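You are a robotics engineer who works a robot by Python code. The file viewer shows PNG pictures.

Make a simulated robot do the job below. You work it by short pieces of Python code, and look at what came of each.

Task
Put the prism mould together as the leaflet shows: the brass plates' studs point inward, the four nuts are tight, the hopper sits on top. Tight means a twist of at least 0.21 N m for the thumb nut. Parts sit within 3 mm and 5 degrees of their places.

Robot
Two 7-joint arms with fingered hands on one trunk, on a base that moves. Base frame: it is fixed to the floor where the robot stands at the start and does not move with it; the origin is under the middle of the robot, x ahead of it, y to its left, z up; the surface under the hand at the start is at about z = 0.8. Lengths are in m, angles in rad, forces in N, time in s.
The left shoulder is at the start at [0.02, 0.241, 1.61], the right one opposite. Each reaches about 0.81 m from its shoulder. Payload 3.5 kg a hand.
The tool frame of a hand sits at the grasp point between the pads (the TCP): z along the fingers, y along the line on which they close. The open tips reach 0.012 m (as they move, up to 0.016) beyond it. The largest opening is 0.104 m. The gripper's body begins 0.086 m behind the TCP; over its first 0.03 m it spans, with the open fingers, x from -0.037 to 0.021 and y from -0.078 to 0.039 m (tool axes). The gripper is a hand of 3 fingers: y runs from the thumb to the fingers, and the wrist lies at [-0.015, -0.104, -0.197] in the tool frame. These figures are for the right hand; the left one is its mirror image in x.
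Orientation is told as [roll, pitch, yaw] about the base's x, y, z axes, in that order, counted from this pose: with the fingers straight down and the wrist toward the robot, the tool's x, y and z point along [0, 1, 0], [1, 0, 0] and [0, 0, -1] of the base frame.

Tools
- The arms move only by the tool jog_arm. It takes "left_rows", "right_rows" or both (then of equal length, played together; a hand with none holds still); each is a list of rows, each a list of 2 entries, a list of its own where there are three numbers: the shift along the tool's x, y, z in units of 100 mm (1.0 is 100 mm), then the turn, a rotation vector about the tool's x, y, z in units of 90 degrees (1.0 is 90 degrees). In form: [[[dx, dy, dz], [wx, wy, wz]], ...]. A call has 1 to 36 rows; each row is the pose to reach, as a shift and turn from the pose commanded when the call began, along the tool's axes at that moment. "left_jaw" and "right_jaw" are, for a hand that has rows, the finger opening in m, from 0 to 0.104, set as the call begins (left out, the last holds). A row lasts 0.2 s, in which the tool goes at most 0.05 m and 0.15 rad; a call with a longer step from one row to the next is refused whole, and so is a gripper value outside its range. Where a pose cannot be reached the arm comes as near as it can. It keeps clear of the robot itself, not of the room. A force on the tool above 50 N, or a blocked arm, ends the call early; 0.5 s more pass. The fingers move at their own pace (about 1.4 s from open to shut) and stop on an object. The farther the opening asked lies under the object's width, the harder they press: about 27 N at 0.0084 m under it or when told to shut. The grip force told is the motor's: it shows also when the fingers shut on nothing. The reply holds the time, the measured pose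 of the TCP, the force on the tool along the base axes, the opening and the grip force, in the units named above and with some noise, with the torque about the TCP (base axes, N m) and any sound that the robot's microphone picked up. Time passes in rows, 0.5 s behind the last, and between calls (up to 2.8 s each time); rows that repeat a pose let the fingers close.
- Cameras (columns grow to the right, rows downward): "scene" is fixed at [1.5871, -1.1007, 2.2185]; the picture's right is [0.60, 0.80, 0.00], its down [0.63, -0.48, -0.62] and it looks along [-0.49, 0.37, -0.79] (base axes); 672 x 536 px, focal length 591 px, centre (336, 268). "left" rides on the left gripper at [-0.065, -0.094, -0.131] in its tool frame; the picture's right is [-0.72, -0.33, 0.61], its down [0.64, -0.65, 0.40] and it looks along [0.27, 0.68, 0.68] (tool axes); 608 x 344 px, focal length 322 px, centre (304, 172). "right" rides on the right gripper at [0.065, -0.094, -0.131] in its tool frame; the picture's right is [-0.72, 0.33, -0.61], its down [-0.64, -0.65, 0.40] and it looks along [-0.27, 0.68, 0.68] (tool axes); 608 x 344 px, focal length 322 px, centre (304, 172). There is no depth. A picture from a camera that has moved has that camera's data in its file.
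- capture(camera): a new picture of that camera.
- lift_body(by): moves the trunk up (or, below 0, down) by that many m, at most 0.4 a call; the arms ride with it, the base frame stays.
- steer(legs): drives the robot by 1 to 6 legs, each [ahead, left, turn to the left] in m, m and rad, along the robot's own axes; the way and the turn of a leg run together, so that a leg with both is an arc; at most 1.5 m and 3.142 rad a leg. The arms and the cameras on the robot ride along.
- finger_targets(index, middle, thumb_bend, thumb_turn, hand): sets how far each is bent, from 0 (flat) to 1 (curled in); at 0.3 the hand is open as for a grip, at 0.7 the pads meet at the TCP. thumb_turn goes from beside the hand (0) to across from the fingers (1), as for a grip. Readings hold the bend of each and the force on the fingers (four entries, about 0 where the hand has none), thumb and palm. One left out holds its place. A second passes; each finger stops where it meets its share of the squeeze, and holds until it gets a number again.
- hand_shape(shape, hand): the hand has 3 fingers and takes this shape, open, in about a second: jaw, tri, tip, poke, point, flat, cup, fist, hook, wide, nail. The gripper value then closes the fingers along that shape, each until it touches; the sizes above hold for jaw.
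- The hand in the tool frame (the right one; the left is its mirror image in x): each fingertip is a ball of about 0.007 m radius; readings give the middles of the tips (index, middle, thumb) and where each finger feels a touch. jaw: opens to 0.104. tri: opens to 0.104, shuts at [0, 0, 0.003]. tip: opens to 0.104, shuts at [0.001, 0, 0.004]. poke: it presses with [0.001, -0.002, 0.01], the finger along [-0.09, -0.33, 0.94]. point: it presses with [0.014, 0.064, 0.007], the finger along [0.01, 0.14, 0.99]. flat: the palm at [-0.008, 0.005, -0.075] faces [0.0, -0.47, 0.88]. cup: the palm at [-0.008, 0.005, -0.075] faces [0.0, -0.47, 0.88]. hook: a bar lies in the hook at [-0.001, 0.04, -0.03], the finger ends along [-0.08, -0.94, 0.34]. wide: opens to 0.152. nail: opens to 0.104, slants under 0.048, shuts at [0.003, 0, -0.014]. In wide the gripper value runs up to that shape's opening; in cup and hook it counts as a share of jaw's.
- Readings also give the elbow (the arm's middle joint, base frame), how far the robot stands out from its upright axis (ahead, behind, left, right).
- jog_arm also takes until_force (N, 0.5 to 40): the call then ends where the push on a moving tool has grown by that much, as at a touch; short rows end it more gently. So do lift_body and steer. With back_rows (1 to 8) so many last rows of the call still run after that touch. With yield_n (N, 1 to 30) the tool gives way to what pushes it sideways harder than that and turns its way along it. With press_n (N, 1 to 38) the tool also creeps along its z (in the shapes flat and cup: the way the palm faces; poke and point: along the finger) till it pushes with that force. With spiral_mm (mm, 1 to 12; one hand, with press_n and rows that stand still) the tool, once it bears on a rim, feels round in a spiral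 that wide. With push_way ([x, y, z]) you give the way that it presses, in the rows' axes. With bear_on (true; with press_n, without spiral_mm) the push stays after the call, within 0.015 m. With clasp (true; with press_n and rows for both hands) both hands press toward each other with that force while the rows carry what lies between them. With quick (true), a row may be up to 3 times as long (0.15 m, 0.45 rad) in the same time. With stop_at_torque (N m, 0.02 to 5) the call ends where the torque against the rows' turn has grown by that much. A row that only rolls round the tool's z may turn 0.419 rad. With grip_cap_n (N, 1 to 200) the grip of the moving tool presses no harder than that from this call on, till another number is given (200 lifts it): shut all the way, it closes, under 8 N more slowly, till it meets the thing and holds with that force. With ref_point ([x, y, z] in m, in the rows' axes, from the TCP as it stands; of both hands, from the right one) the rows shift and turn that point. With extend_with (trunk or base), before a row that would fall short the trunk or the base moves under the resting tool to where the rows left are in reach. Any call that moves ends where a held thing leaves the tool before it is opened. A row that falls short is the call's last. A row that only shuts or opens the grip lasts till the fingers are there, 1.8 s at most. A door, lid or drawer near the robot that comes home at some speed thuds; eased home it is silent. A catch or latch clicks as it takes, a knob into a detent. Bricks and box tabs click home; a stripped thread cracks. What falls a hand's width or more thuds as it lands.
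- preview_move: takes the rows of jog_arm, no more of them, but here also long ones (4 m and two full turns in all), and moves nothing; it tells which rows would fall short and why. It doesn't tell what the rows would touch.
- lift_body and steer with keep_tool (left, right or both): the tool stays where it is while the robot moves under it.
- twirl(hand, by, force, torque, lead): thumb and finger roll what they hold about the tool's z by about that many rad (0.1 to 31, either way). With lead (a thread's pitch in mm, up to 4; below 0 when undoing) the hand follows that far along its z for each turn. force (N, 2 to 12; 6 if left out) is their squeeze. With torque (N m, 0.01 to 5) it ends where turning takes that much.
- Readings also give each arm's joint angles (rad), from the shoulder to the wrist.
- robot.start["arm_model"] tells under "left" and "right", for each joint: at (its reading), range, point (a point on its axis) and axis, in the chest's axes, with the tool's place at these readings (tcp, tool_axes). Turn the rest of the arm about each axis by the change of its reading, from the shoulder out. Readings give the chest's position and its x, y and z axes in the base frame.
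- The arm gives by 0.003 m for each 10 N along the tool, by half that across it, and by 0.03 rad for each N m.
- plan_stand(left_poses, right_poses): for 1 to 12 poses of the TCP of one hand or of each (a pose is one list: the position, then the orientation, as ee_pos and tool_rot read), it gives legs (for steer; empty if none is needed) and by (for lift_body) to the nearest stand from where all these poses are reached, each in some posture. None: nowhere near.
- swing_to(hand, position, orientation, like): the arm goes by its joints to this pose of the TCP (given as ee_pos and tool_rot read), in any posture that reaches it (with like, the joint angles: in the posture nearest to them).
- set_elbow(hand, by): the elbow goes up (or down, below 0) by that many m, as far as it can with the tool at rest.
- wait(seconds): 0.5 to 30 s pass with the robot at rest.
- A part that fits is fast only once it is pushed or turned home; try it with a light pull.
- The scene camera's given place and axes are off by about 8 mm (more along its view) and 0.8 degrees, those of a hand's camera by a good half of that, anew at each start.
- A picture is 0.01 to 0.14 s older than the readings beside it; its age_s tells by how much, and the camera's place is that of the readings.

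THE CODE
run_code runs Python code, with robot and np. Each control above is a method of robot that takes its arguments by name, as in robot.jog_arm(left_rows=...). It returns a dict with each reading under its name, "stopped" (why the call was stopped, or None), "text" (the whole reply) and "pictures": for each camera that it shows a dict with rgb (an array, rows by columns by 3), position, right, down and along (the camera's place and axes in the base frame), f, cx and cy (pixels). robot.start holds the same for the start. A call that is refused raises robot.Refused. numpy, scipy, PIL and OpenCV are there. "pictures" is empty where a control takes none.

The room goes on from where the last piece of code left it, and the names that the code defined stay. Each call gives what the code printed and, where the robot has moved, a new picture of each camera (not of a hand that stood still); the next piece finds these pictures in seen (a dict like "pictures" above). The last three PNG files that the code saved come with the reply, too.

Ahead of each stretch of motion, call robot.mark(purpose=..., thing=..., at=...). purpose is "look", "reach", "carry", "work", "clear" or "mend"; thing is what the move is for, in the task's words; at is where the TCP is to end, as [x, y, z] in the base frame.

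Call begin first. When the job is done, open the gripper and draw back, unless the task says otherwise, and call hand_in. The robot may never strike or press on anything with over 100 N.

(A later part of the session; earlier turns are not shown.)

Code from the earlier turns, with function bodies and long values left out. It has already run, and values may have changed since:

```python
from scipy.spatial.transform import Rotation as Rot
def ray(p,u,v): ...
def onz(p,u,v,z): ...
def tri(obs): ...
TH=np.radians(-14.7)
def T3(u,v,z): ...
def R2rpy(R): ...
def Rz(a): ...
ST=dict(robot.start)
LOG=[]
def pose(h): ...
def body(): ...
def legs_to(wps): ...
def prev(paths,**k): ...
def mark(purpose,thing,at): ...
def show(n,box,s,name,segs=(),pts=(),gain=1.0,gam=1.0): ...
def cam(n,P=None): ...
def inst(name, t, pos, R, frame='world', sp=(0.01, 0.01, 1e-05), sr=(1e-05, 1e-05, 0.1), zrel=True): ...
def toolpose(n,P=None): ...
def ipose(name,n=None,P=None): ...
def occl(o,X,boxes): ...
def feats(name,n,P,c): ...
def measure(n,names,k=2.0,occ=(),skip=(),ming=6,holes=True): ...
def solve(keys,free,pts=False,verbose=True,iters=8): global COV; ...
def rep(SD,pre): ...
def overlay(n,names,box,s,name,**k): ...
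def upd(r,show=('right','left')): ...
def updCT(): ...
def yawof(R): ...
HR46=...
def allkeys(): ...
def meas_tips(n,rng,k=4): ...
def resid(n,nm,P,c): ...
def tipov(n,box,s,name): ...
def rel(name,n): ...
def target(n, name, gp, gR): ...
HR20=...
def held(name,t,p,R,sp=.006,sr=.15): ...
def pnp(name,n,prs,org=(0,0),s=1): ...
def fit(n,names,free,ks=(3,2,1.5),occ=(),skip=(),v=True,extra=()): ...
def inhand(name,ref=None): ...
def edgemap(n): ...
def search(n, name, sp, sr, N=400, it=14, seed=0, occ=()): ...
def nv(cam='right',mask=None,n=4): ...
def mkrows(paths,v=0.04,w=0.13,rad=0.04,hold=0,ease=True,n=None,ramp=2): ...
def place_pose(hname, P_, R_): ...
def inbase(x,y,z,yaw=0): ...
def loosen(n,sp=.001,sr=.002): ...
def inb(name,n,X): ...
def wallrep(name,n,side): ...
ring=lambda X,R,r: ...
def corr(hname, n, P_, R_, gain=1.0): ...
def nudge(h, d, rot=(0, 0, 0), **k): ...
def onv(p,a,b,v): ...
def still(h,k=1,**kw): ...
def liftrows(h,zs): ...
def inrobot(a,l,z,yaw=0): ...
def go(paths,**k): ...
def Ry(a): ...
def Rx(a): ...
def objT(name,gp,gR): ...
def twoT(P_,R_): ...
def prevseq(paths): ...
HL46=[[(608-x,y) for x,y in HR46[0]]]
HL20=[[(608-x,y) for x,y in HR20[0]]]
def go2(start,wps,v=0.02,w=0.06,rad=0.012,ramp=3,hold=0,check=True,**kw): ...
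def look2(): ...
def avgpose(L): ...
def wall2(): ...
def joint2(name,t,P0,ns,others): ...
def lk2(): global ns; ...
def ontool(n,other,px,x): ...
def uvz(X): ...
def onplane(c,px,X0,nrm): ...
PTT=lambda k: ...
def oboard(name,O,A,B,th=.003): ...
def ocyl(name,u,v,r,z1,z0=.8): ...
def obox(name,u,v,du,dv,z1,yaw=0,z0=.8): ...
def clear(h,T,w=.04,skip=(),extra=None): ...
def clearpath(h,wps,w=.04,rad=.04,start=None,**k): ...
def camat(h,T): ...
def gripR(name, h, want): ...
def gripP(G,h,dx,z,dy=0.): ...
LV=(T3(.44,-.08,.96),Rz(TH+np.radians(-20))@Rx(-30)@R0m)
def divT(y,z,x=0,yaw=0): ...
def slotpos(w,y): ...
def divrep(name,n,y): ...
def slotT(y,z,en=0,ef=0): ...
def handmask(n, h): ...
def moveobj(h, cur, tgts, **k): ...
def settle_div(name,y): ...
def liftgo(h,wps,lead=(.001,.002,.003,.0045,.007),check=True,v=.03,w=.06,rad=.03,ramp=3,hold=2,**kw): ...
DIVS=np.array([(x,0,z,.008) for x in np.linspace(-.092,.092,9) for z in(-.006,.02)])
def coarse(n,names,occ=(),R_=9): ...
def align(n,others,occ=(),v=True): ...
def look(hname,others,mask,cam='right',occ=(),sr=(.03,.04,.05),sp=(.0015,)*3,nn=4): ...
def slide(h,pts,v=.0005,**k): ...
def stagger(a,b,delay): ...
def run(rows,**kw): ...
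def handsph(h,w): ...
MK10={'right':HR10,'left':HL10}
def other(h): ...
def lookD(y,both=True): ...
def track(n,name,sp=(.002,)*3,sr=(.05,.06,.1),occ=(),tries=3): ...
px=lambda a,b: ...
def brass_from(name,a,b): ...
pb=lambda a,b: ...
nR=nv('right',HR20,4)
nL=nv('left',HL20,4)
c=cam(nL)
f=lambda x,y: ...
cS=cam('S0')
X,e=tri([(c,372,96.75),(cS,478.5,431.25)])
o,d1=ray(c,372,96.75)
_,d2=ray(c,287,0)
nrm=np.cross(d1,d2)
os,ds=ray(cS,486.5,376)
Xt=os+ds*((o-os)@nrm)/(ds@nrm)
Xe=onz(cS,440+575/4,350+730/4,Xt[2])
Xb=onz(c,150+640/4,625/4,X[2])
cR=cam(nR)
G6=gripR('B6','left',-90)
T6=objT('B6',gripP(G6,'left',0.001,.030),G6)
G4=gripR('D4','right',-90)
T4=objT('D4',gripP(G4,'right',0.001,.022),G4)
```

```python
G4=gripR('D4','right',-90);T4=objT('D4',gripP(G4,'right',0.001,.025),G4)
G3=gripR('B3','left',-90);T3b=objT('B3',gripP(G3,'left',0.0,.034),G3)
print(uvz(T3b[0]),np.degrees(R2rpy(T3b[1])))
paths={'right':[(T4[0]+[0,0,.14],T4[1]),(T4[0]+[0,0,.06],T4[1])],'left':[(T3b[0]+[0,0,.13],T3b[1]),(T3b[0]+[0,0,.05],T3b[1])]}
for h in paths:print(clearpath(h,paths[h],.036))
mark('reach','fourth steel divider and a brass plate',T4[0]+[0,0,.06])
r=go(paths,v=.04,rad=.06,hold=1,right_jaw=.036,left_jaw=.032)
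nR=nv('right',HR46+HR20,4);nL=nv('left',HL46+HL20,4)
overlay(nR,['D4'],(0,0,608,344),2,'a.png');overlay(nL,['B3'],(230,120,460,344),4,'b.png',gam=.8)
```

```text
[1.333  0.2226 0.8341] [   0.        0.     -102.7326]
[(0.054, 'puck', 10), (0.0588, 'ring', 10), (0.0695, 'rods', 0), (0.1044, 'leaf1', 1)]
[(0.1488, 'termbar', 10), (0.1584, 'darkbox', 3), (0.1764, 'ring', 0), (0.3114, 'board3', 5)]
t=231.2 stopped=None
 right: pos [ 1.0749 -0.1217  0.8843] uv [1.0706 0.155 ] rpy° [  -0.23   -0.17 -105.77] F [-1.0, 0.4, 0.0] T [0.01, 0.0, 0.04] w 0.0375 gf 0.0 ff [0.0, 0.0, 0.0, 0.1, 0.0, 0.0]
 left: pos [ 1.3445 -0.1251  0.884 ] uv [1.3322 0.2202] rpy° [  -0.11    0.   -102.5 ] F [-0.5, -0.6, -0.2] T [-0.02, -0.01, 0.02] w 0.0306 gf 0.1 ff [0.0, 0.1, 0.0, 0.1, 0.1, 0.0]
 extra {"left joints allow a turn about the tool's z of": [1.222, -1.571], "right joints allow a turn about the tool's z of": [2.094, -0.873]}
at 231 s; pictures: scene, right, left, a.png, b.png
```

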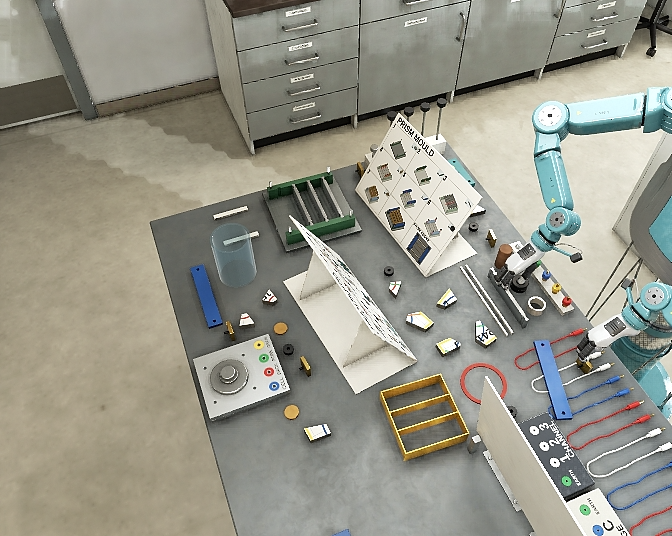

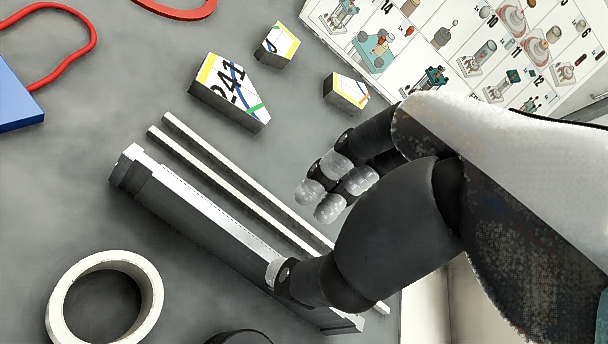

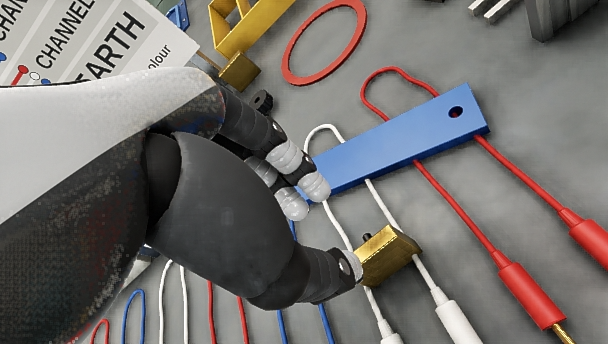

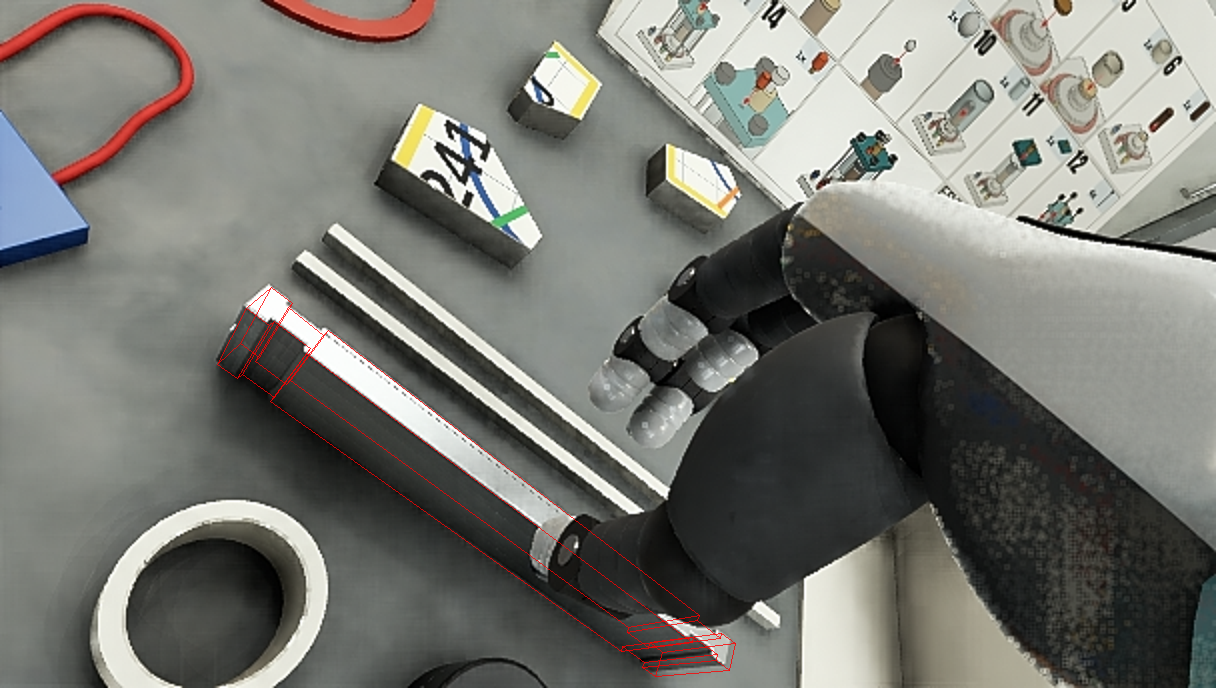

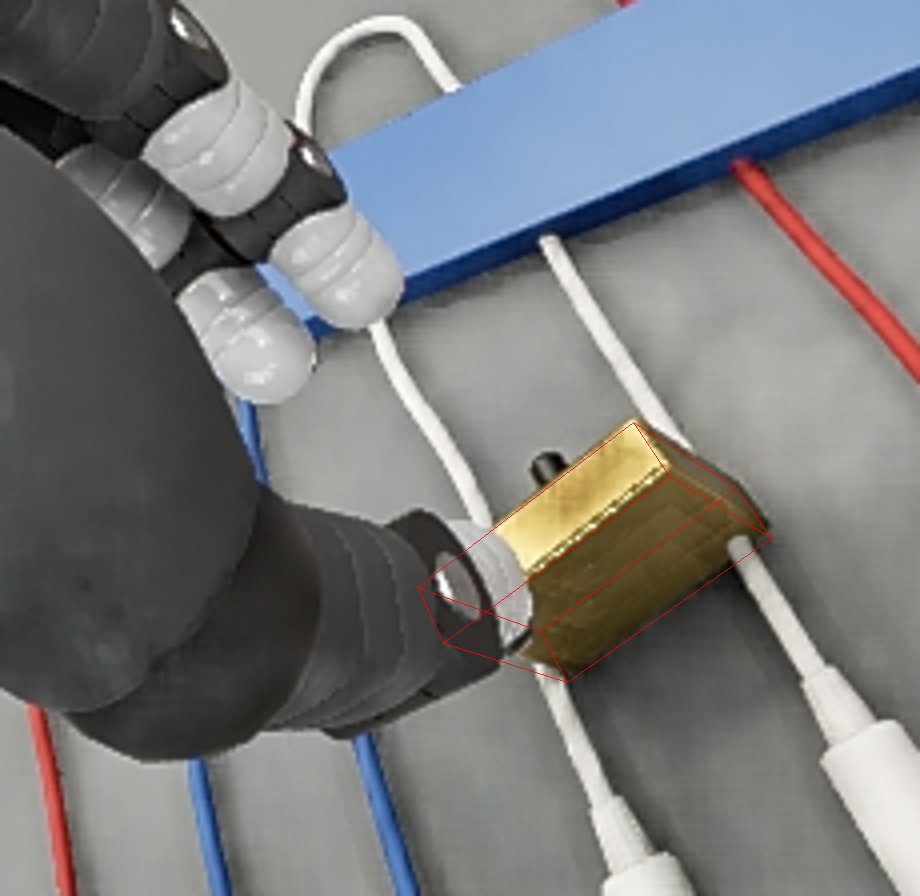

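```python
fit(nR,['D4'],['o.D4.']);fit(nL,['B3'],['o.B3.'])
print(uvz(ipose('D4')[0]),uvz(ipose('B3')[0]),np.degrees(yawof(ipose('B3')[1])-TH))
for n,h in((nR,'right'),(nL,'left')):print((toolpose(n)[0]-pose(h)[0])*1000)
TR=target(nR,'D4',gripP(G4,'right',0.001,.025),G4);TL=target(nL,'B3',gripP(G3,'left',0.0,.034),G3)
print(uvz(TR[0]),uvz(TL[0]))
mark('reach','fourth steel divider and a brass plate',TR[0])
r=go({'right':[(TR[0]+[0,0,.025],TR[1]),TR],'left':[(TL[0]+[0,0,.025],TL[1]),TL]},v=.018,rad=.01,hold=2)
nR=nv('right',HR46+HR20,4);nL=nv('left',HL46+HL20,4)
fit(nR,['D4'],['o.D4.']);fit(nL,['B3'],['o.B3.'])
for n,nm,G in((nR,'D4',G4),(nL,'B3',G3)):
    p,R=rel(nm,n);print(nm,(p*1000).round(2),np.degrees(Rot.from_matrix(R@G).as_rotvec()).round(2))
overlay(nR,['D4'],(100,60,460,344),3,'a.png');overlay(nL,['B3'],(230,140,420,330),5,'b.png',gam=.8)
```

```text
R93:D4 n37 med1.04 out6
L94:B3 n12 med1.20 out0
[1.0728 0.1516 0.8001] [1.3322 0.2221 0.8001] 182.01703765309026
[ 1.1438 -1.8706 -1.9373]
[-1.5209  0.5061 -0.5644]
[1.0702 0.153  0.827 ] [1.3337 0.222  0.8347]
t=232.7 stopped=None
 right: pos [ 1.0735 -0.1243  0.8269] uv [1.0699 0.1522] rpy° [   0.29   -0.23 -105.83] F [0.2, 0.5, 0.2] T [-0.03, 0.02, 0.01] w 0.0375 gf 0.0 ff [0.0, 0.1, 0.0, 0.0, 0.1, 0.0]
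 left: pos [ 1.3481 -0.1225  0.8351] uv [1.3351 0.2236] rpy° [   0.06    0.17 -103.02] F [0.2, -0.1, -0.2] T [0.04, 0.03, -0.03] w 0.0306 gf 0.0 ff [0.1, 0.0, 0.0, 0.0, 0.0, 0.0]
 extra {'left_mean force': [0.33, 0.3, -0.06], 'right_mean force': [-0.24, -0.22, 0.13], "left joints allow a turn about the tool's z of": [1.396, -1.745], "right joints allow a turn about the tool's z of": [2.269, -1.047]}
R95:D4 n40 med1.01 out2
L96:B3 n12 med0.31 out0
D4 [ 1.34  0.59 27.53] [ 0.26 -0.31  0.01]
B3 [-1.66  1.19 33.84] [-0.18  0.1  -2.3 ]
at 233 s; pictures: scene, right, left, a.png, b.png
```

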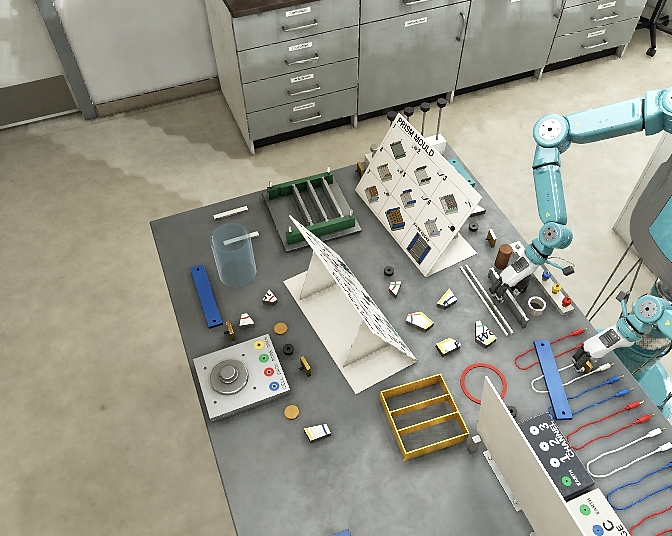

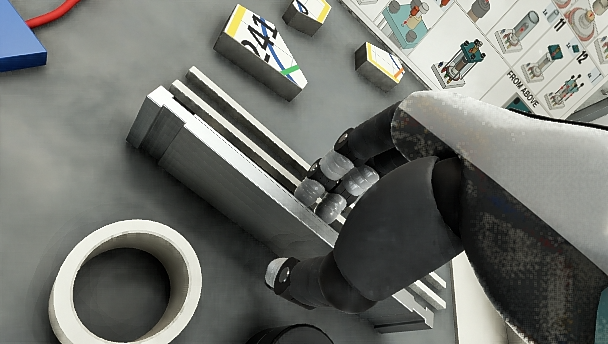

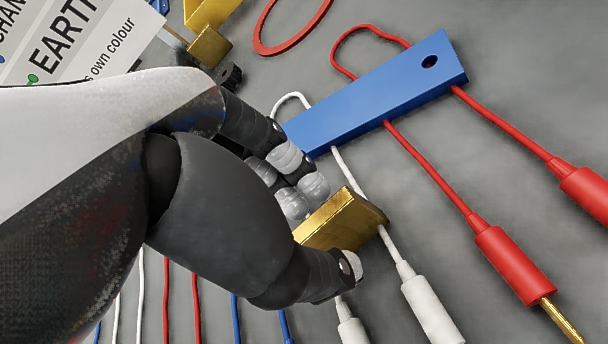

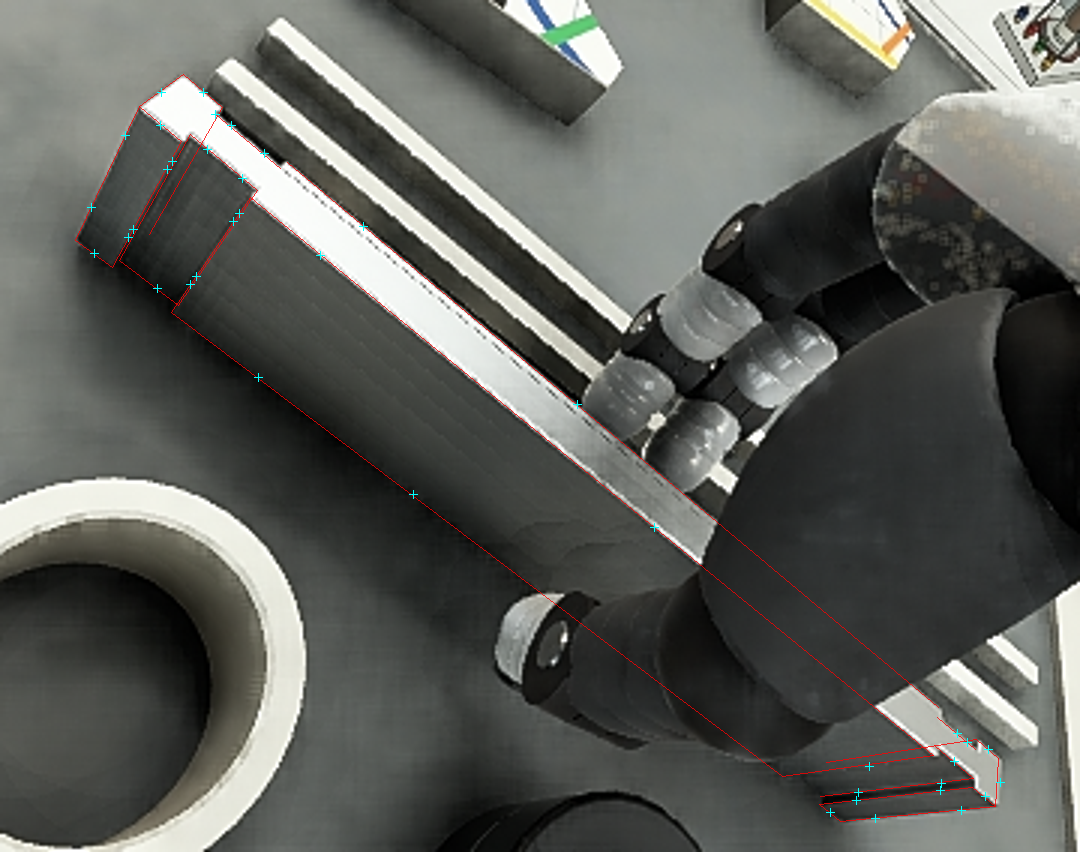

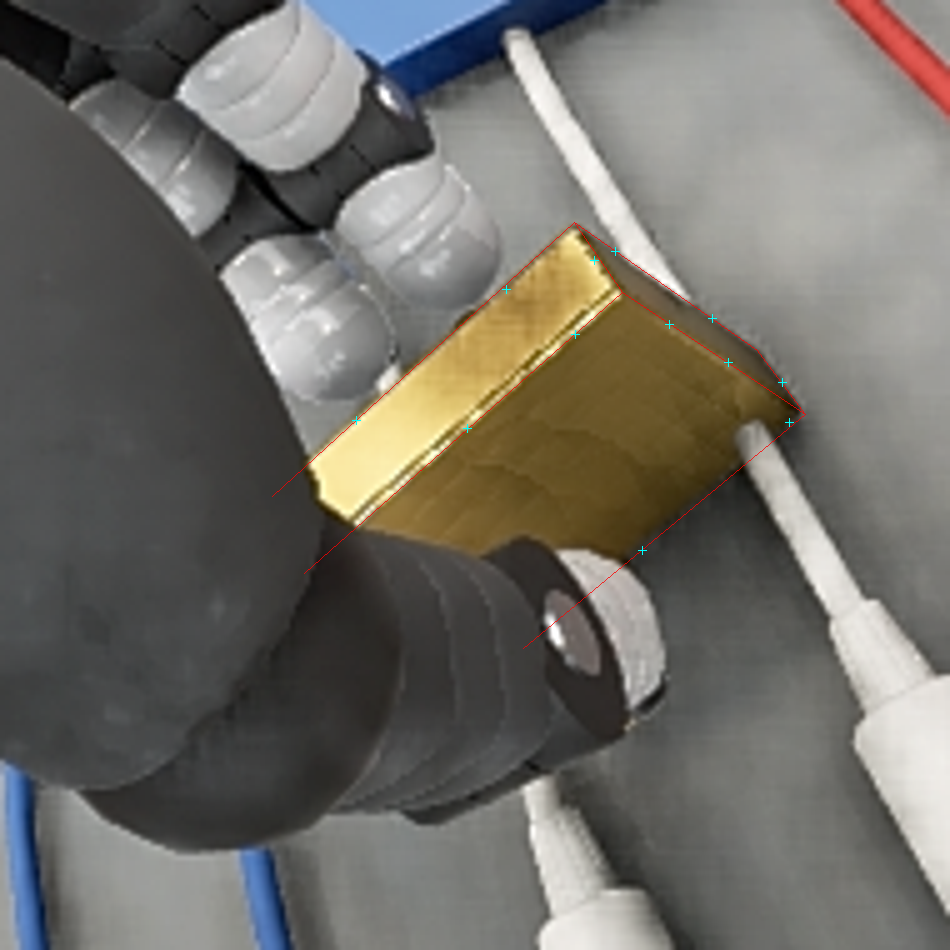

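```python
pr,Rr=pose('right');pl,Rl=pose('left')
TR=(pr+Rr@np.array([.0003,.0003,.002]),Rr);TL=(pl+Rl@np.array([-.001,.0008,0]),Rl@Rz(np.radians(-1.5)))
r=go({'right':[TR],'left':[TL]},v=.002,w=.02,ramp=1,hold=4,right_jaw=0,left_jaw=0,check=False)
print(ST['right_fingertips'],ST['left_fingertips'],ST.get('right_touch'),ST.get('left_touch'))
```

```text
t=234.6 stopped=None
 right: pos [ 1.0733 -0.1259  0.825 ] uv [1.0701 0.1506] rpy° [   0.29   -0.23 -105.83] F [-0.8, -0.1, -0.1] T [0.03, 0.02, -0.01] w 0.0055 gf 17.5 ff [3.0, 3.3, 0.1, 0.0, 6.4, 0.1]
 left: pos [ 1.3454 -0.122   0.8344] uv [1.3323 0.2234] rpy° [   0.06    0.11 -101.64] F [-0.5, -0.4, -0.4] T [0.03, -0.02, 0.02] w 0.0098 gf 12.9 ff [5.3, 4.6, 0.1, 0.0, 9.8, 0.0]
 extra {'left_mean force': [0.13, -0.12, 0.08], 'left_touch': [[-0.0067, 0.0074, 0.0025], [0.0098, 0.0057, 0.003], [-0.0001, -0.0028, 0.0021]], 'right_mean force': [-0.1, -0.5, 0.16], 'right_touch': [[0.0066, 0.0031, 0.0044], [-0.011, 0.0048, 0.0037], [-0.0001, -0.0058, 0.0034]], "left joints allow a turn about the tool's z of": [1.396, -1.745], "right joints allow a turn about the tool's z of": [2.269, -1.047]}
[[0.0058, 0.0086, 0.0042], [-0.011, 0.009, 0.0036], [0.0005, -0.0117, 0.0033]] [[-0.0062, 0.0128, 0.0029], [0.0117, 0.0097, 0.004], [-0.0008, -0.0079, 0.0019]] [[0.0066, 0.0031, 0.0044], [-0.011, 0.0048, 0.0037], [-0.0001, -0.0058, 0.0034]] [[-0.0067, 0.0074, 0.0025], [0.0098, 0.0057, 0.003], [-0.0001, -0.0028, 0.0021]]
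at 235 s; pictures: scene, right, left
```

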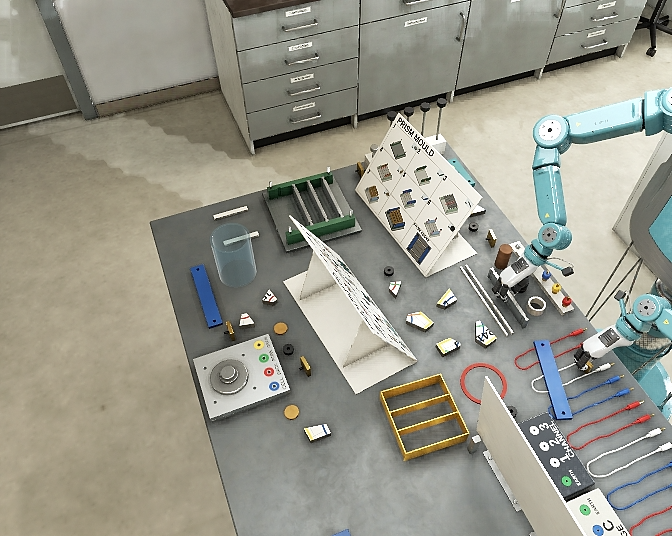

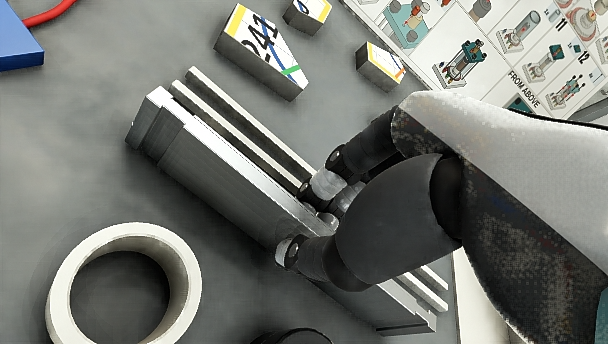

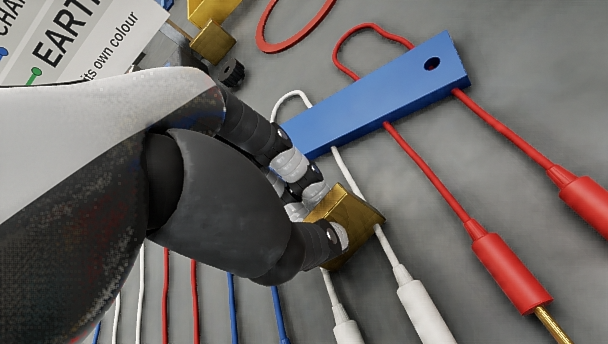

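```python
for r_ in LOG:
    if r_.get('right_finger_force',0)>8:print(r_['time_s'],r_['right_grip_width'],r_['right_finger_force'],r_['right_finger forces'],r_['right_wrist_force'],r_['right_bend'],np.round(np.array(r_['right_fingertips'])*1000,1).tolist())
q=robot.capture(camera='right');print({k:v for k,v in q.items() if 'force' in k or 'grip' in k})
```

```text
15.3 0.0137 26.9 [20.6, 7.2, 0.0, 0.0, 27.2, 0.0] [-0.1, -2.8, -0.2] [0.65, 0.66, 0.64, 1.0] [[11.6, 12.8, 4.0], [-9.9, 14.6, 2.6], [2.2, -14.6, 2.9]]
19.1 0.0127 27.3 [15.0, 9.9, 0.0, 0.1, 24.2, 0.1] [0.7, -1.3, -12.6] [0.66, 0.64, 0.64, 1.0] [[8.5, 11.2, 4.0], [-10.3, 15.4, 3.8], [1.1, -15.0, 3.5]]
22.2 0.012 27.0 [16.5, 7.8, 0.1, 0.1, 23.1, 0.0] [1.0, 0.3, -13.1] [0.65, 0.66, 0.64, 1.0] [[6.8, 13.8, 4.2], [-9.7, 13.3, 2.5], [3.0, -15.4, 2.8]]
22.7 0.0119 27.3 [16.3, 7.8, 0.1, 0.1, 23.3, 0.1] [-0.3, -0.4, -11.8] [0.65, 0.65, 0.64, 1.0] [[6.8, 13.8, 4.2], [-11.0, 14.3, 4.3], [2.0, -14.7, 3.1]]
23.2 0.012 27.0 [16.2, 8.1, 0.0, 0.0, 23.3, 0.0] [-0.8, -0.3, -12.5] [0.65, 0.65, 0.64, 1.0] [[6.8, 13.8, 4.2], [-11.0, 14.3, 4.3], [2.0, -14.7, 3.1]]
23.8 0.0119 27.0 [16.0, 8.9, 0.1, 0.1, 23.8, 0.1] [0.1, 0.8, -12.6] [0.65, 0.65, 0.64, 1.0] [[6.7, 13.2, 4.2], [-11.0, 14.3, 4.3], [1.5, -14.7, 2.8]]
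24.3 0.0119 27.1 [16.1, 8.9, 0.0, 0.0, 23.9, 0.0] [0.4, 1.1, -12.5] [0.65, 0.65, 0.64, 1.0] [[6.7, 13.2, 4.2], [-11.0, 14.3, 4.3], [1.5, -14.7, 2.8]]
29.3 0.0118 26.8 [15.0, 8.4, 0.0, 0.1, 23.6, 0.0] [0.1, 0.0, -12.1] [0.66, 0.65, 0.64, 1.0] [[7.4, 12.4, 4.4], [-11.0, 14.3, 4.3], [0.4, -15.8, 2.8]]
32.0 0.0123 27.1 [15.6, 8.2, 0.1, 0.1, 23.6, 0.0] [-0.1, -0.5, -13.7] [0.66, 0.65, 0.64, 1.0] [[7.4, 12.4, 4.4], [-9.4, 14.0, 3.2], [0.4, -15.8, 2.8]]
33.5 0.0123 27.5 [15.5, 8.0, 0.0, 0.0, 23.6, 0.0] [0.4, -1.0, -12.5] [0.66, 0.65, 0.64, 1.0] [[7.4, 12.4, 4.4], [-9.4, 14.0, 3.2], [0.4, -15.8, 2.8]]
34.9 0.0121 27.1 [16.5, 7.5, 0.0, 0.0, 24.4, 0.0] [-0.3, 1.0, -10.0] [0.66, 0.65, 0.64, 1.0] [[7.4, 12.4, 4.4], [-10.2, 14.4, 2.5], [0.4, -15.8, 2.8]]
35.8 0.0121 27.1 [16.5, 7.5, 0.0, 0.1, 24.8, 0.1] [0.1, 1.1, -9.3] [0.66, 0.66, 0.64, 1.0] [[7.4, 12.4, 4.4], [-10.2, 14.4, 2.5], [0.4, -15.8, 2.8]]
37.1 0.012 27.1 [16.8, 6.9, 0.1, 0.0, 24.3, 0.1] [0.0, -0.4, -12.0] [0.66, 0.66, 0.64, 1.0] [[6.4, 13.5, 4.0], [-10.3, 13.1, 3.7], [1.8, -15.9, 3.7]]
38.2 0.012 26.8 [16.5, 7.3, 0.0, 0.1, 23.9, 0.1] [1.0, -0.3, -12.3] [0.66, 0.66, 0.64, 1.0] [[6.9, 11.7, 3.6], [-10.3, 13.1, 3.7], [1.8, -15.9, 3.7]]
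39.2 0.0119 26.4 [15.4, 8.5, 0.1, 0.0, 23.9, 0.0] [0.8, 0.8, -12.5] [0.66, 0.66, 0.64, 1.0] [[6.9, 11.7, 3.6], [-10.0, 13.4, 3.4], [1.2, -16.3, 2.2]]
40.7 0.0119 27.2 [15.9, 7.9, 0.0, 0.0, 24.0, 0.1] [-0.3, 1.3, -11.0] [0.66, 0.66, 0.64, 1.0] [[6.9, 11.7, 3.6], [-10.0, 13.4, 3.4], [1.2, -16.3, 2.2]]
44.6 0.0121 27.2 [16.7, 8.4, 0.0, 0.0, 25.8, 0.0] [-0.1, 0.6, -7.1] [0.66, 0.66, 0.64, 1.0] [[6.9, 11.7, 3.6], [-9.8, 13.3, 2.8], [1.2, -16.3, 2.2]]
65.6 0.0157 26.6 [17.4, 6.0, 0.0, 0.1, 22.3, 0.2] [2.0, 0.8, -0.4] [0.65, 0.65, 0.63, 1.0] [[8.0, 12.4, 4.3], [-11.1, 13.7, 2.3], [0.6, -15.8, 1.6]]
68.9 0.012 26.9 [17.4, 6.4, 0.0, 0.1, 23.5, 0.0] [-0.8, 0.0, -13.1] [0.65, 0.66, 0.64, 1.0] [[3.7, 12.3, 4.8], [-11.1, 13.0, 3.5], [1.3, -14.9, 3.1]]
71.2 0.0118 27.7 [15.6, 8.8, 0.0, 0.0, 23.7, 0.0] [-0.7, -0.4, -12.1] [0.65, 0.65, 0.64, 1.0] [[8.6, 13.6, 3.8], [-10.7, 15.0, 5.3], [-0.1, -15.0, 2.7]]
82.3 0.0114 27.1 [17.3, 6.3, 0.1, 0.0, 23.0, 0.0] [0.1, 0.3, -12.8] [0.65, 0.66, 0.64, 1.0] [[8.6, 13.6, 3.8], [-11.4, 12.7, 3.4], [0.6, -15.7, 2.6]]
86.8 0.0124 26.9 [18.6, 6.0, 0.0, 0.0, 22.5, 0.1] [0.5, -0.3, -12.2] [0.65, 0.67, 0.64, 1.0] [[1.4, 13.1, 4.9], [-10.6, 11.4, 3.1], [0.8, -14.9, 3.2]]
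90.4 0.0 26.9 [0.0, 0.0, 0.0, 0.1, 0.0, 0.0] [0.4, -0.2, 0.1] [0.74, 0.68, 0.72, 1.0] [[4.5, -5.8, -0.5], [-10.5, 8.9, 5.0], [-4.6, 4.6, -1.4]]
97.9 0.0113 26.2 [21.9, 7.4, 0.0, 0.1, 26.9, 0.0] [2.6, -2.2, -0.3] [0.65, 0.66, 0.63, 1.0] [[15.3, 10.9, 4.0], [-11.2, 12.7, 2.5], [2.4, -17.5, 3.2]]
101.8 0.0113 27.2 [19.0, 7.4, 0.0, 0.0, 25.5, 0.0] [1.5, 1.3, -6.2] [0.65, 0.66, 0.63, 1.0] [[8.4, 13.5, 3.7], [-10.5, 13.0, 4.6], [1.8, -15.4, 3.3]]
103.8 0.0113 27.1 [20.0, 7.7, 0.0, 0.1, 26.3, 0.0] [0.7, -0.8, -7.4] [0.66, 0.66, 0.63, 1.0] [[6.9, 10.6, 3.9], [-10.8, 13.8, 3.1], [1.8, -15.4, 3.3]]
105.7 0.0114 27.3 [18.4, 8.3, 0.0, 0.1, 25.5, 0.0] [2.1, 1.6, -5.1] [0.65, 0.65, 0.63, 1.0] [[8.0, 13.0, 4.0], [-9.8, 12.3, 4.6], [0.1, -16.4, 3.1]]
107.4 0.0114 27.1 [19.1, 8.1, 0.0, 0.1, 24.0, 0.0] [3.5, 1.2, -6.1] [0.65, 0.65, 0.63, 1.0] [[8.0, 13.0, 4.0], [-9.8, 12.3, 4.6], [0.3, -16.2, 2.9]]
109.4 0.012 26.7 [18.7, 7.9, 0.1, 0.0, 23.2, 0.0] [4.0, 1.6, -6.2] [0.65, 0.65, 0.63, 1.0] [[3.5, 12.4, 3.5], [-10.5, 14.6, 3.9], [1.2, -14.8, 2.8]]
113.6 0.0118 27.1 [20.4, 7.4, 0.0, 0.0, 25.4, 0.1] [0.9, -2.4, -0.1] [0.66, 0.65, 0.63, 1.0] [[8.7, 13.2, 4.2], [-10.9, 13.6, 4.2], [2.2, -15.7, 2.7]]
122.1 0.0045 17.9 [10.6, 4.4, 0.0, 0.1, 14.8, 0.1] [0.5, -0.8, -0.1] [0.69, 0.69, 0.68, 1.0] [[7.0, 8.5, 2.8], [-10.8, 8.8, 4.1], [0.3, -11.6, 2.9]]
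124.4 0.0037 17.7 [11.4, 5.3, 0.1, 0.1, 16.7, 0.0] [-0.3, 0.7, -6.0] [0.69, 0.69, 0.68, 1.0] [[7.0, 8.6, 3.8], [-10.8, 8.8, 4.1], [0.3, -11.6, 2.9]]
127.6 0.0037 18.4 [11.3, 4.8, 0.1, 0.0, 16.1, 0.0] [-0.2, -0.3, -6.2] [0.69, 0.69, 0.68, 1.0] [[7.0, 8.6, 3.8], [-10.8, 8.8, 4.1], [0.3, -11.6, 2.9]]
129.3 0.0037 17.8 [11.4, 4.8, 0.1, 0.0, 16.1, 0.0] [0.2, 0.4, -5.6] [0.69, 0.69, 0.68, 1.0] [[7.0, 8.6, 3.8], [-10.8, 8.8, 4.1], [0.9, -11.5, 3.3]]
132.6 0.0032 18.2 [10.7, 5.5, 0.0, 0.0, 16.7, 0.1] [0.0, -0.3, -4.5] [0.68, 0.69, 0.68, 1.0] [[5.6, 7.8, 4.1], [-12.2, 9.5, 3.6], [-0.2, -11.1, 2.6]]
141.0 0.0059 17.9 [9.7, 6.8, 0.0, 0.0, 16.2, 0.1] [0.7, -0.5, 0.3] [0.7, 0.68, 0.67, 1.0] [[6.2, 8.8, 2.2], [-10.6, 8.6, 3.7], [-0.2, -9.7, 2.5]]
147.1 0.0055 18.1 [9.6, 5.7, 0.1, 0.0, 15.3, 0.1] [0.4, 0.3, -5.9] [0.69, 0.68, 0.67, 1.0] [[5.7, 9.3, 4.0], [-11.5, 9.5, 3.7], [1.3, -10.6, 3.7]]
149.2 0.0055 18.4 [9.8, 5.9, 0.0, 0.0, 15.1, 0.1] [0.2, 0.9, -5.2] [0.69, 0.68, 0.67, 1.0] [[5.7, 9.3, 4.0], [-11.5, 9.5, 3.7], [1.3, -10.6, 3.7]]
151.0 0.0055 17.9 [9.4, 5.6, 0.1, 0.1, 15.4, 0.0] [-0.1, -0.3, -5.2] [0.69, 0.68, 0.67, 1.0] [[5.7, 9.3, 4.0], [-11.5, 9.5, 3.7], [1.3, -10.6, 3.7]]
153.6 0.0051 17.6 [10.3, 6.3, 0.0, 0.1, 16.4, 0.0] [0.8, -0.2, 0.3] [0.7, 0.69, 0.67, 1.0] [[5.7, 9.3, 4.0], [-11.5, 9.5, 3.7], [0.9, -11.4, 3.4]]
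201.9 0.0057 18.6 [9.2, 6.3, 0.0, 0.0, 14.7, 0.0] [-0.4, 1.8, -0.1] [0.68, 0.67, 0.68, 1.0] [[5.2, 9.5, 4.5], [-11.2, 11.5, 4.1], [0.3, -8.4, 3.2]]
204.6 0.0049 17.8 [9.9, 6.6, 0.1, 0.1, 16.3, 0.0] [-0.1, 0.3, -6.9] [0.67, 0.67, 0.69, 1.0] [[5.0, 11.6, 4.3], [-10.9, 9.5, 4.1], [0.4, -9.5, 2.8]]
207.7 0.0048 18.1 [9.6, 6.6, 0.0, 0.0, 16.3, 0.0] [0.4, 0.3, -5.9] [0.68, 0.68, 0.69, 1.0] [[5.0, 10.0, 3.6], [-10.9, 9.5, 4.1], [0.4, -9.5, 2.8]]
209.4 0.006 18.2 [11.3, 5.8, 0.1, 0.0, 16.9, 0.0] [0.3, 0.4, -6.0] [0.69, 0.68, 0.69, 1.0] [[7.8, 10.1, 2.7], [-10.9, 9.5, 4.1], [1.1, -9.9, 2.6]]
213.1 0.0056 17.6 [10.4, 5.9, 0.0, 0.1, 16.5, 0.0] [-0.2, 0.1, -4.6] [0.69, 0.68, 0.68, 1.0] [[5.4, 10.0, 3.0], [-11.7, 8.6, 3.8], [0.0, -9.8, 4.4]]
234.6 0.0055 17.5 [3.0, 3.3, 0.1, 0.0, 6.4, 0.1] [-0.8, -0.1, -0.1] [0.69, 0.68, 0.67, 1.0] [[5.8, 8.6, 4.2], [-11.0, 9.0, 3.6], [0.5, -11.7, 3.3]]
{}
at 235 s; pictures: none, as the robot has not moved
```

```python
zs=(.001,.002,.003,.005,.008,.012,.012)
mark('carry','fourth steel divider and a brass plate',pose('right')[0]+[0,0,.012])
r=run({'right_rows':liftrows('right',zs),'left_rows':liftrows('left',zs)})
print(ST['right_fingertips'],ST.get('right_touch'))
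nR=nv('right',MK10['right'],4);nL=nv('left',MK10['left'],4)
held('hD','div',np.array([.001,-.001,.0255]),G4.T);track(nR,'hD',(.001,)*3,(.02,.04,.04))
held('hBl','brass',np.array([0,.002,.0335]),G3.T);track(nL,'hBl',(.001,)*3,(.05,.05,.08))
overlay(nR,['hD'],(100,60,460,344),3,'a.png');overlay(nL,['hBl'],(260,150,420,300),6,'b.png',gam=.8)
```

```text
t=236.3 stopped=None
 right: pos [ 1.0739 -0.1272  0.8381] uv [1.071  0.1495] rpy° [   0.29   -0.23 -105.83] F [0.9, 0.2, -5.6] T [0.0, 0.03, -0.02] w 0.0055 gf 18.0 ff [9.5, 5.8, 0.0, 0.0, 15.1, 0.0]
 left: pos [ 1.3468 -0.1225  0.8471] uv [1.3338 0.2233] rpy° [  -0.06    0.11 -101.59] F [0.2, 0.1, -1.6] T [0.01, -0.01, 0.02] w 0.0098 gf 13.3 ff [5.3, 4.7, 0.0, 0.1, 9.9, 0.0]
 extra {'left_touch': [[-0.0072, 0.008, 0.0029], [0.0096, 0.0054, 0.0028], [-0.0002, -0.0029, 0.002]], 'right_touch': [[0.0061, 0.0049, 0.0024], [-0.011, 0.0042, 0.0044], [-0.0001, -0.007, 0.003]], "left joints allow a turn about the tool's z of": [1.396, -1.745], "right joints allow a turn about the tool's z of": [2.443, -1.047]}
[[0.0054, 0.0092, 0.0036], [-0.0118, 0.0083, 0.0044], [-0.0005, -0.011, 0.0028]] [[0.0061, 0.0049, 0.0024], [-0.011, 0.0042, 0.0044], [-0.0001, -0.007, 0.003]]
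R97 score 0.027 n39 good 36 med 0.43 hD in tool mm [ 0.76 -0.64 25.22] rot° about tool axes [ 1.16 -0.79  3.74]
L98 score 0.030 n10 good 10 med 0.25 hBl in tool mm [-1.88  0.85 32.05] rot° about tool axes [ 1.23  0.62 -9.83]
at 236 s; pictures: scene, right, left, a.png, b.png
```

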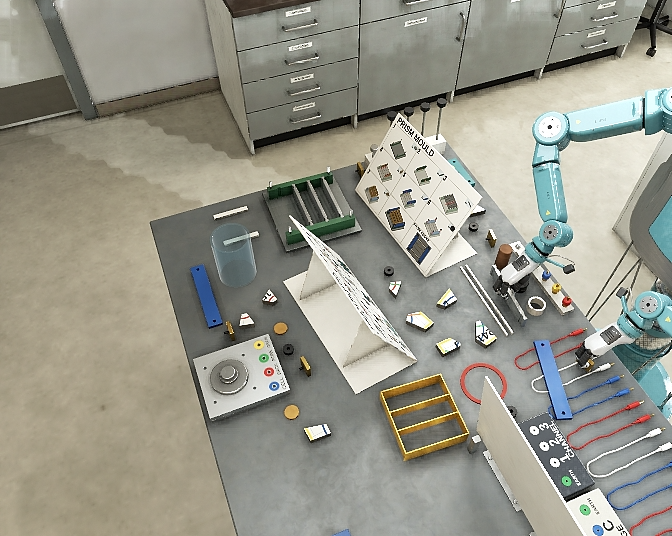

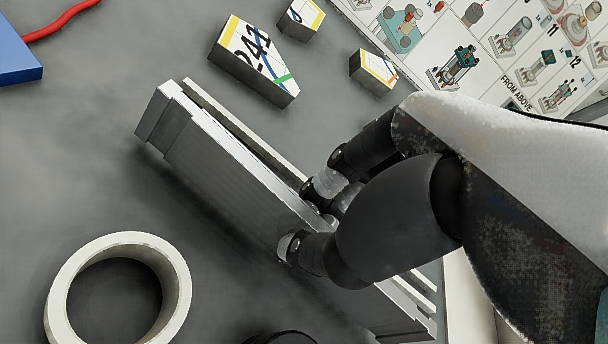

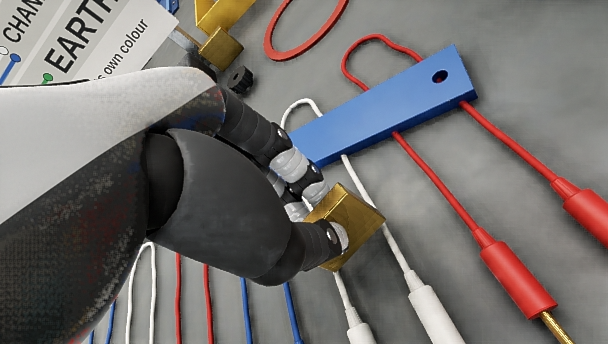

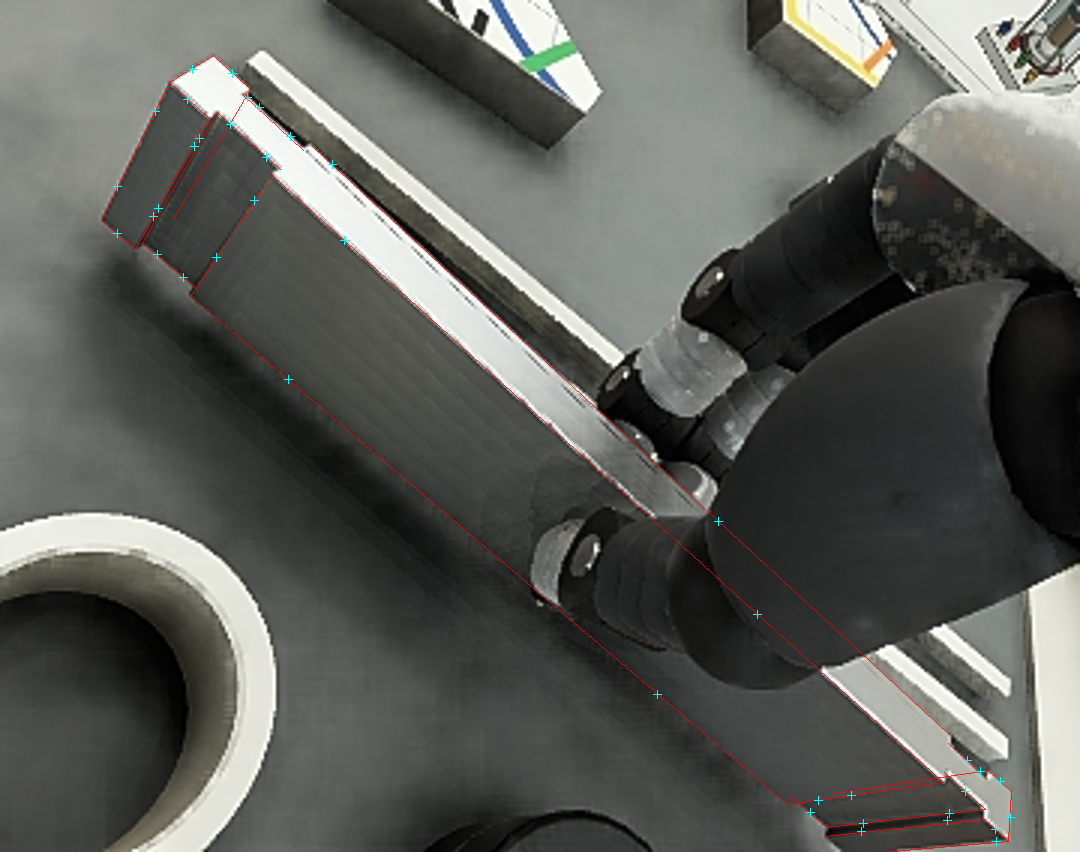

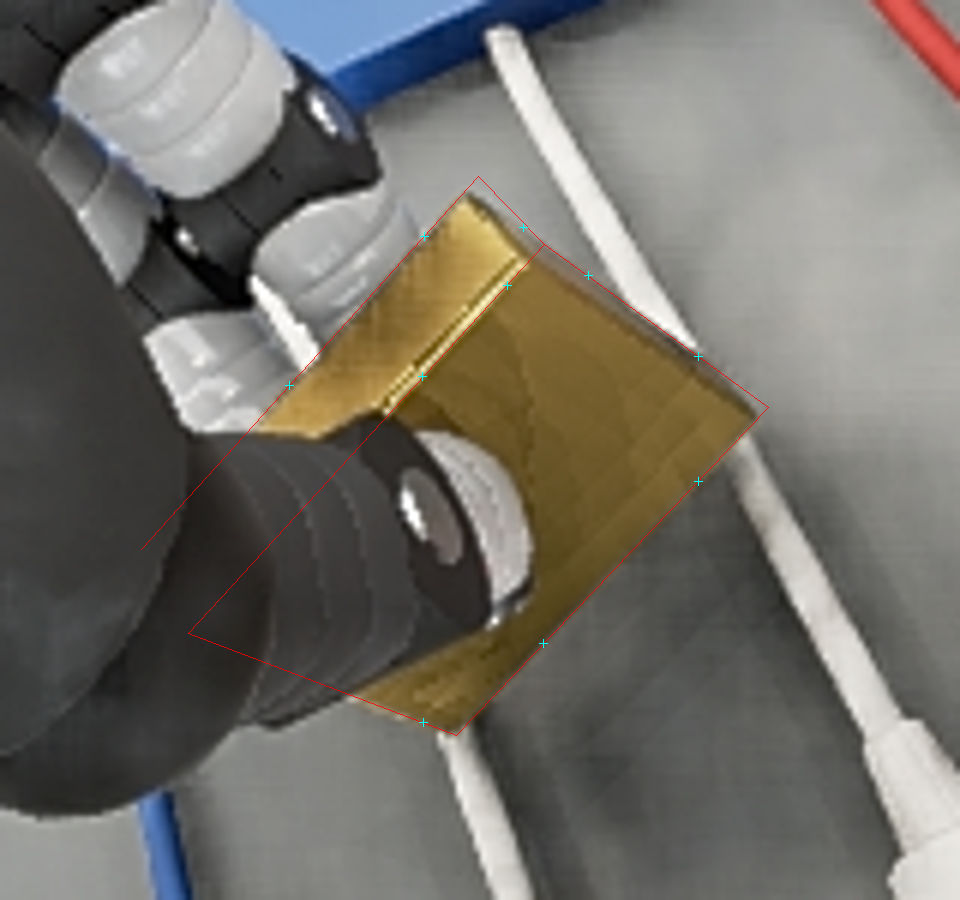

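```python
DR={'right':inrobot(.44,-.21,1.14),'left':inrobot(.44,.21,1.14)}
mark('carry','fourth steel divider and a brass plate',T3(.54,-.45,1.14))
r=go({h:[(pose(h)[0]+[0,0,.10],pose(h)[1]),DR[h]] for h in DR},v=.03,w=.06,rad=.06,ramp=3,hold=0)
if ST['right_finger forces'][4]>12 and ST['left_finger forces'][4]>7:
    L=legs_to([(0.373,0.66,-90),(0.045,0.33,0),(0.09,-0.24,0)]);print(np.round(L,3))
    r=upd(robot.steer(legs=L));body()
```

```text
t=239.2 stopped=None
 right: pos [ 1.0293 -0.0787  1.1385] uv [1.0156 0.1851] rpy° [   0.17    0.4  -105.25] F [0.7, 0.6, -6.0] T [0.01, 0.01, -0.03] w 0.0054 gf 18.0 ff [9.3, 6.2, 0.0, 0.0, 15.3, 0.1]
 left: pos [ 1.4335 -0.1876  1.1392] uv [1.4342 0.1823] rpy° [   0.      0.17 -105.02] F [-0.4, 0.1, -1.1] T [-0.01, 0.01, 0.0] w 0.0086 gf 13.2 ff [4.7, 4.7, 0.0, 0.0, 9.5, 0.0]
 extra {'left_touch': [[-0.0072, 0.0079, 0.0035], [0.0096, 0.0043, 0.0033], [0.0, -0.0031, 0.0035]], 'right_touch': [[0.0063, 0.0052, 0.0027], [-0.0113, 0.0029, 0.0046], [0.0003, -0.0056, 0.0032]], "left joints allow a turn about the tool's z of": [3.84, -2.269], "right joints allow a turn about the tool's z of": [1.92, -3.84]}
[[-0.031 -0.858  0.013]
 [ 0.002 -0.517  1.571]
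 [ 0.045 -0.57   0.   ]]
t=250.8 stopped=None
 right: pos [ 0.4438 -0.5842  1.1386] uv [ 0.5775 -0.4525] rpy° [  0.06   0.34 -12.49] F [0.7, 0.3, -5.5] T [0.02, -0.02, -0.04] w 0.0044 gf 18.0 ff [10.0, 5.9, 0.0, 0.0, 15.8, 0.0]
 left: pos [ 0.5331 -0.174   1.1391] uv [ 0.5598 -0.033 ] rpy° [  0.06   0.   -12.26] F [0.1, -0.2, -1.4] T [-0.01, -0.04, 0.01] w 0.0093 gf 12.9 ff [4.7, 4.5, 0.0, 0.0, 9.3, 0.1]
 extra {'left_touch': [[-0.0066, 0.0074, 0.0029], [0.0097, 0.0052, 0.0032], [0.0002, -0.0041, 0.0017]], 'right_touch': [[0.0063, 0.0045, 0.0034], [-0.0111, 0.0034, 0.0038], [-0.0005, -0.0064, 0.0035]], 'cut short': 'leg 2'}
base uv [ 0.1293 -0.257 ] hd -12.2 chest [ 0.1551 -0.2559] 1.2893 [[0.975, -0.2107, -0.0711], [0.2113, 0.9774, 0.0007], [0.0694, -0.0157, 0.9975]] out [0.491, 0.24, 0.54, 0.546] trunk [-0.383, 0.371]
  right q [1.812, 1.03, -1.574, 2.278, 1.121, -1.428, 1.286] elbow [ 0.3719 -0.7306] 1.3186
  left q [1.429, 0.951, -1.134, 2.281, 1.028, -1.646, 1.201] elbow [0.3473 0.2231] 1.2597
at 251 s; pictures: scene, right, left
```

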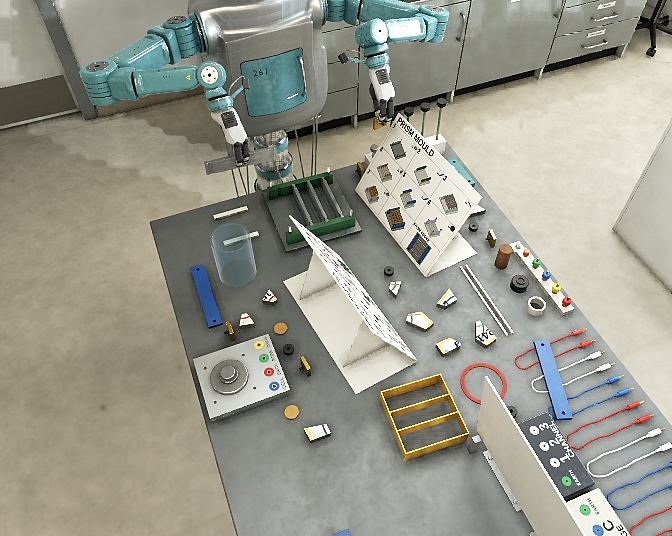

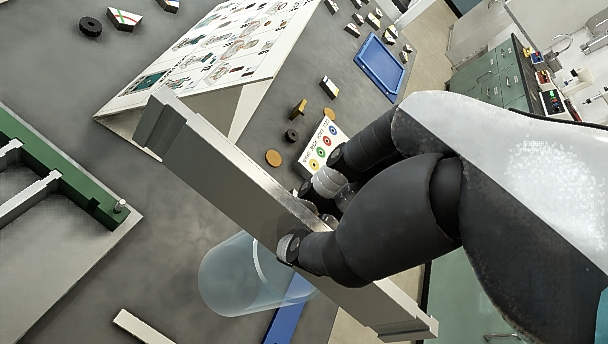

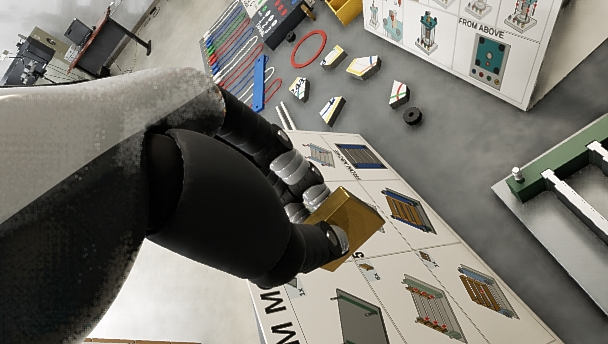

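```python
nR=nv('right',MK10['right'],4);track(nR,'hD',(.001,)*3,(.02,.04,.04))
ySlot=-.075;DH='right'
for DYAW in(0,1):
    T=place_pose('hD',*slotT(ySlot,.046));print(DYAW,uvz(T[0]),np.degrees(R2rpy(T[1]))-[0,0,np.degrees(TH)])
    if abs(np.degrees(R2rpy(T[1])[2]-TH)-90)<30:keep=DYAW
DYAW=keep;T=place_pose('hD',*slotT(ySlot,.047))
LV2=(T3(.45,-.115,.96),LV[1])
paths={'right':[(T[0]+[0,0,.08],T[1]),T],'left':[(T3(.48,-.09,1.08),None),LV2]}
print(clearpath('right',paths['right'],.01,extra=DIVS),clearpath('left',paths['left'],.01,extra=np.array([[0,0,.015,.032]])))
prev(paths,v=.03,w=.09,rad=.05,ramp=3)
```

```text
R99 score 0.032 n40 good 37 med 0.90 hD in tool mm [ 0.31 -0.39 26.58] rot° about tool axes [ 0.6  -2.62  3.2 ]
0 [ 0.5305 -0.325   0.886 ] [  2.6027  -0.6681 -88.6067]
1 [ 0.5335 -0.3247  0.886 ] [ 2.6027 -0.6681 91.3933]
[(0.0015, 'wall1', 21), (0.0099, 'wall-1', 37), (0.0109, 'post-1-1', 37), (0.0192, 'post1-1', 21)] [(0.0359, 'post-11', 20), (0.0601, 'leaf1', 16), (0.0616, 'knob0', 16), (0.0707, 'wall-1', 20)]
23 rows: left hand would fall short: row 7, 8, 9, 10, 11, 12, 13, 14, 15, 16, 17 (row 7: joint 4 at its end (1 is at the shoulder); short by 0.007 m and 0.0 rad; another posture of the arm reaches the last pose; with extend_with the robot looks for a place from which the rows are in reach)
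left fingertips at the last pose, as now bent (base frame): [[0.411, -0.236, 0.961], [0.417, -0.224, 0.953], [0.397, -0.22, 0.959]]
right fingertips at the last pose, as now bent (base frame): [[0.43, -0.439, 0.884], [0.447, -0.443, 0.883], [0.432, -0.459, 0.884]]
at 251 s; pictures: scene
```

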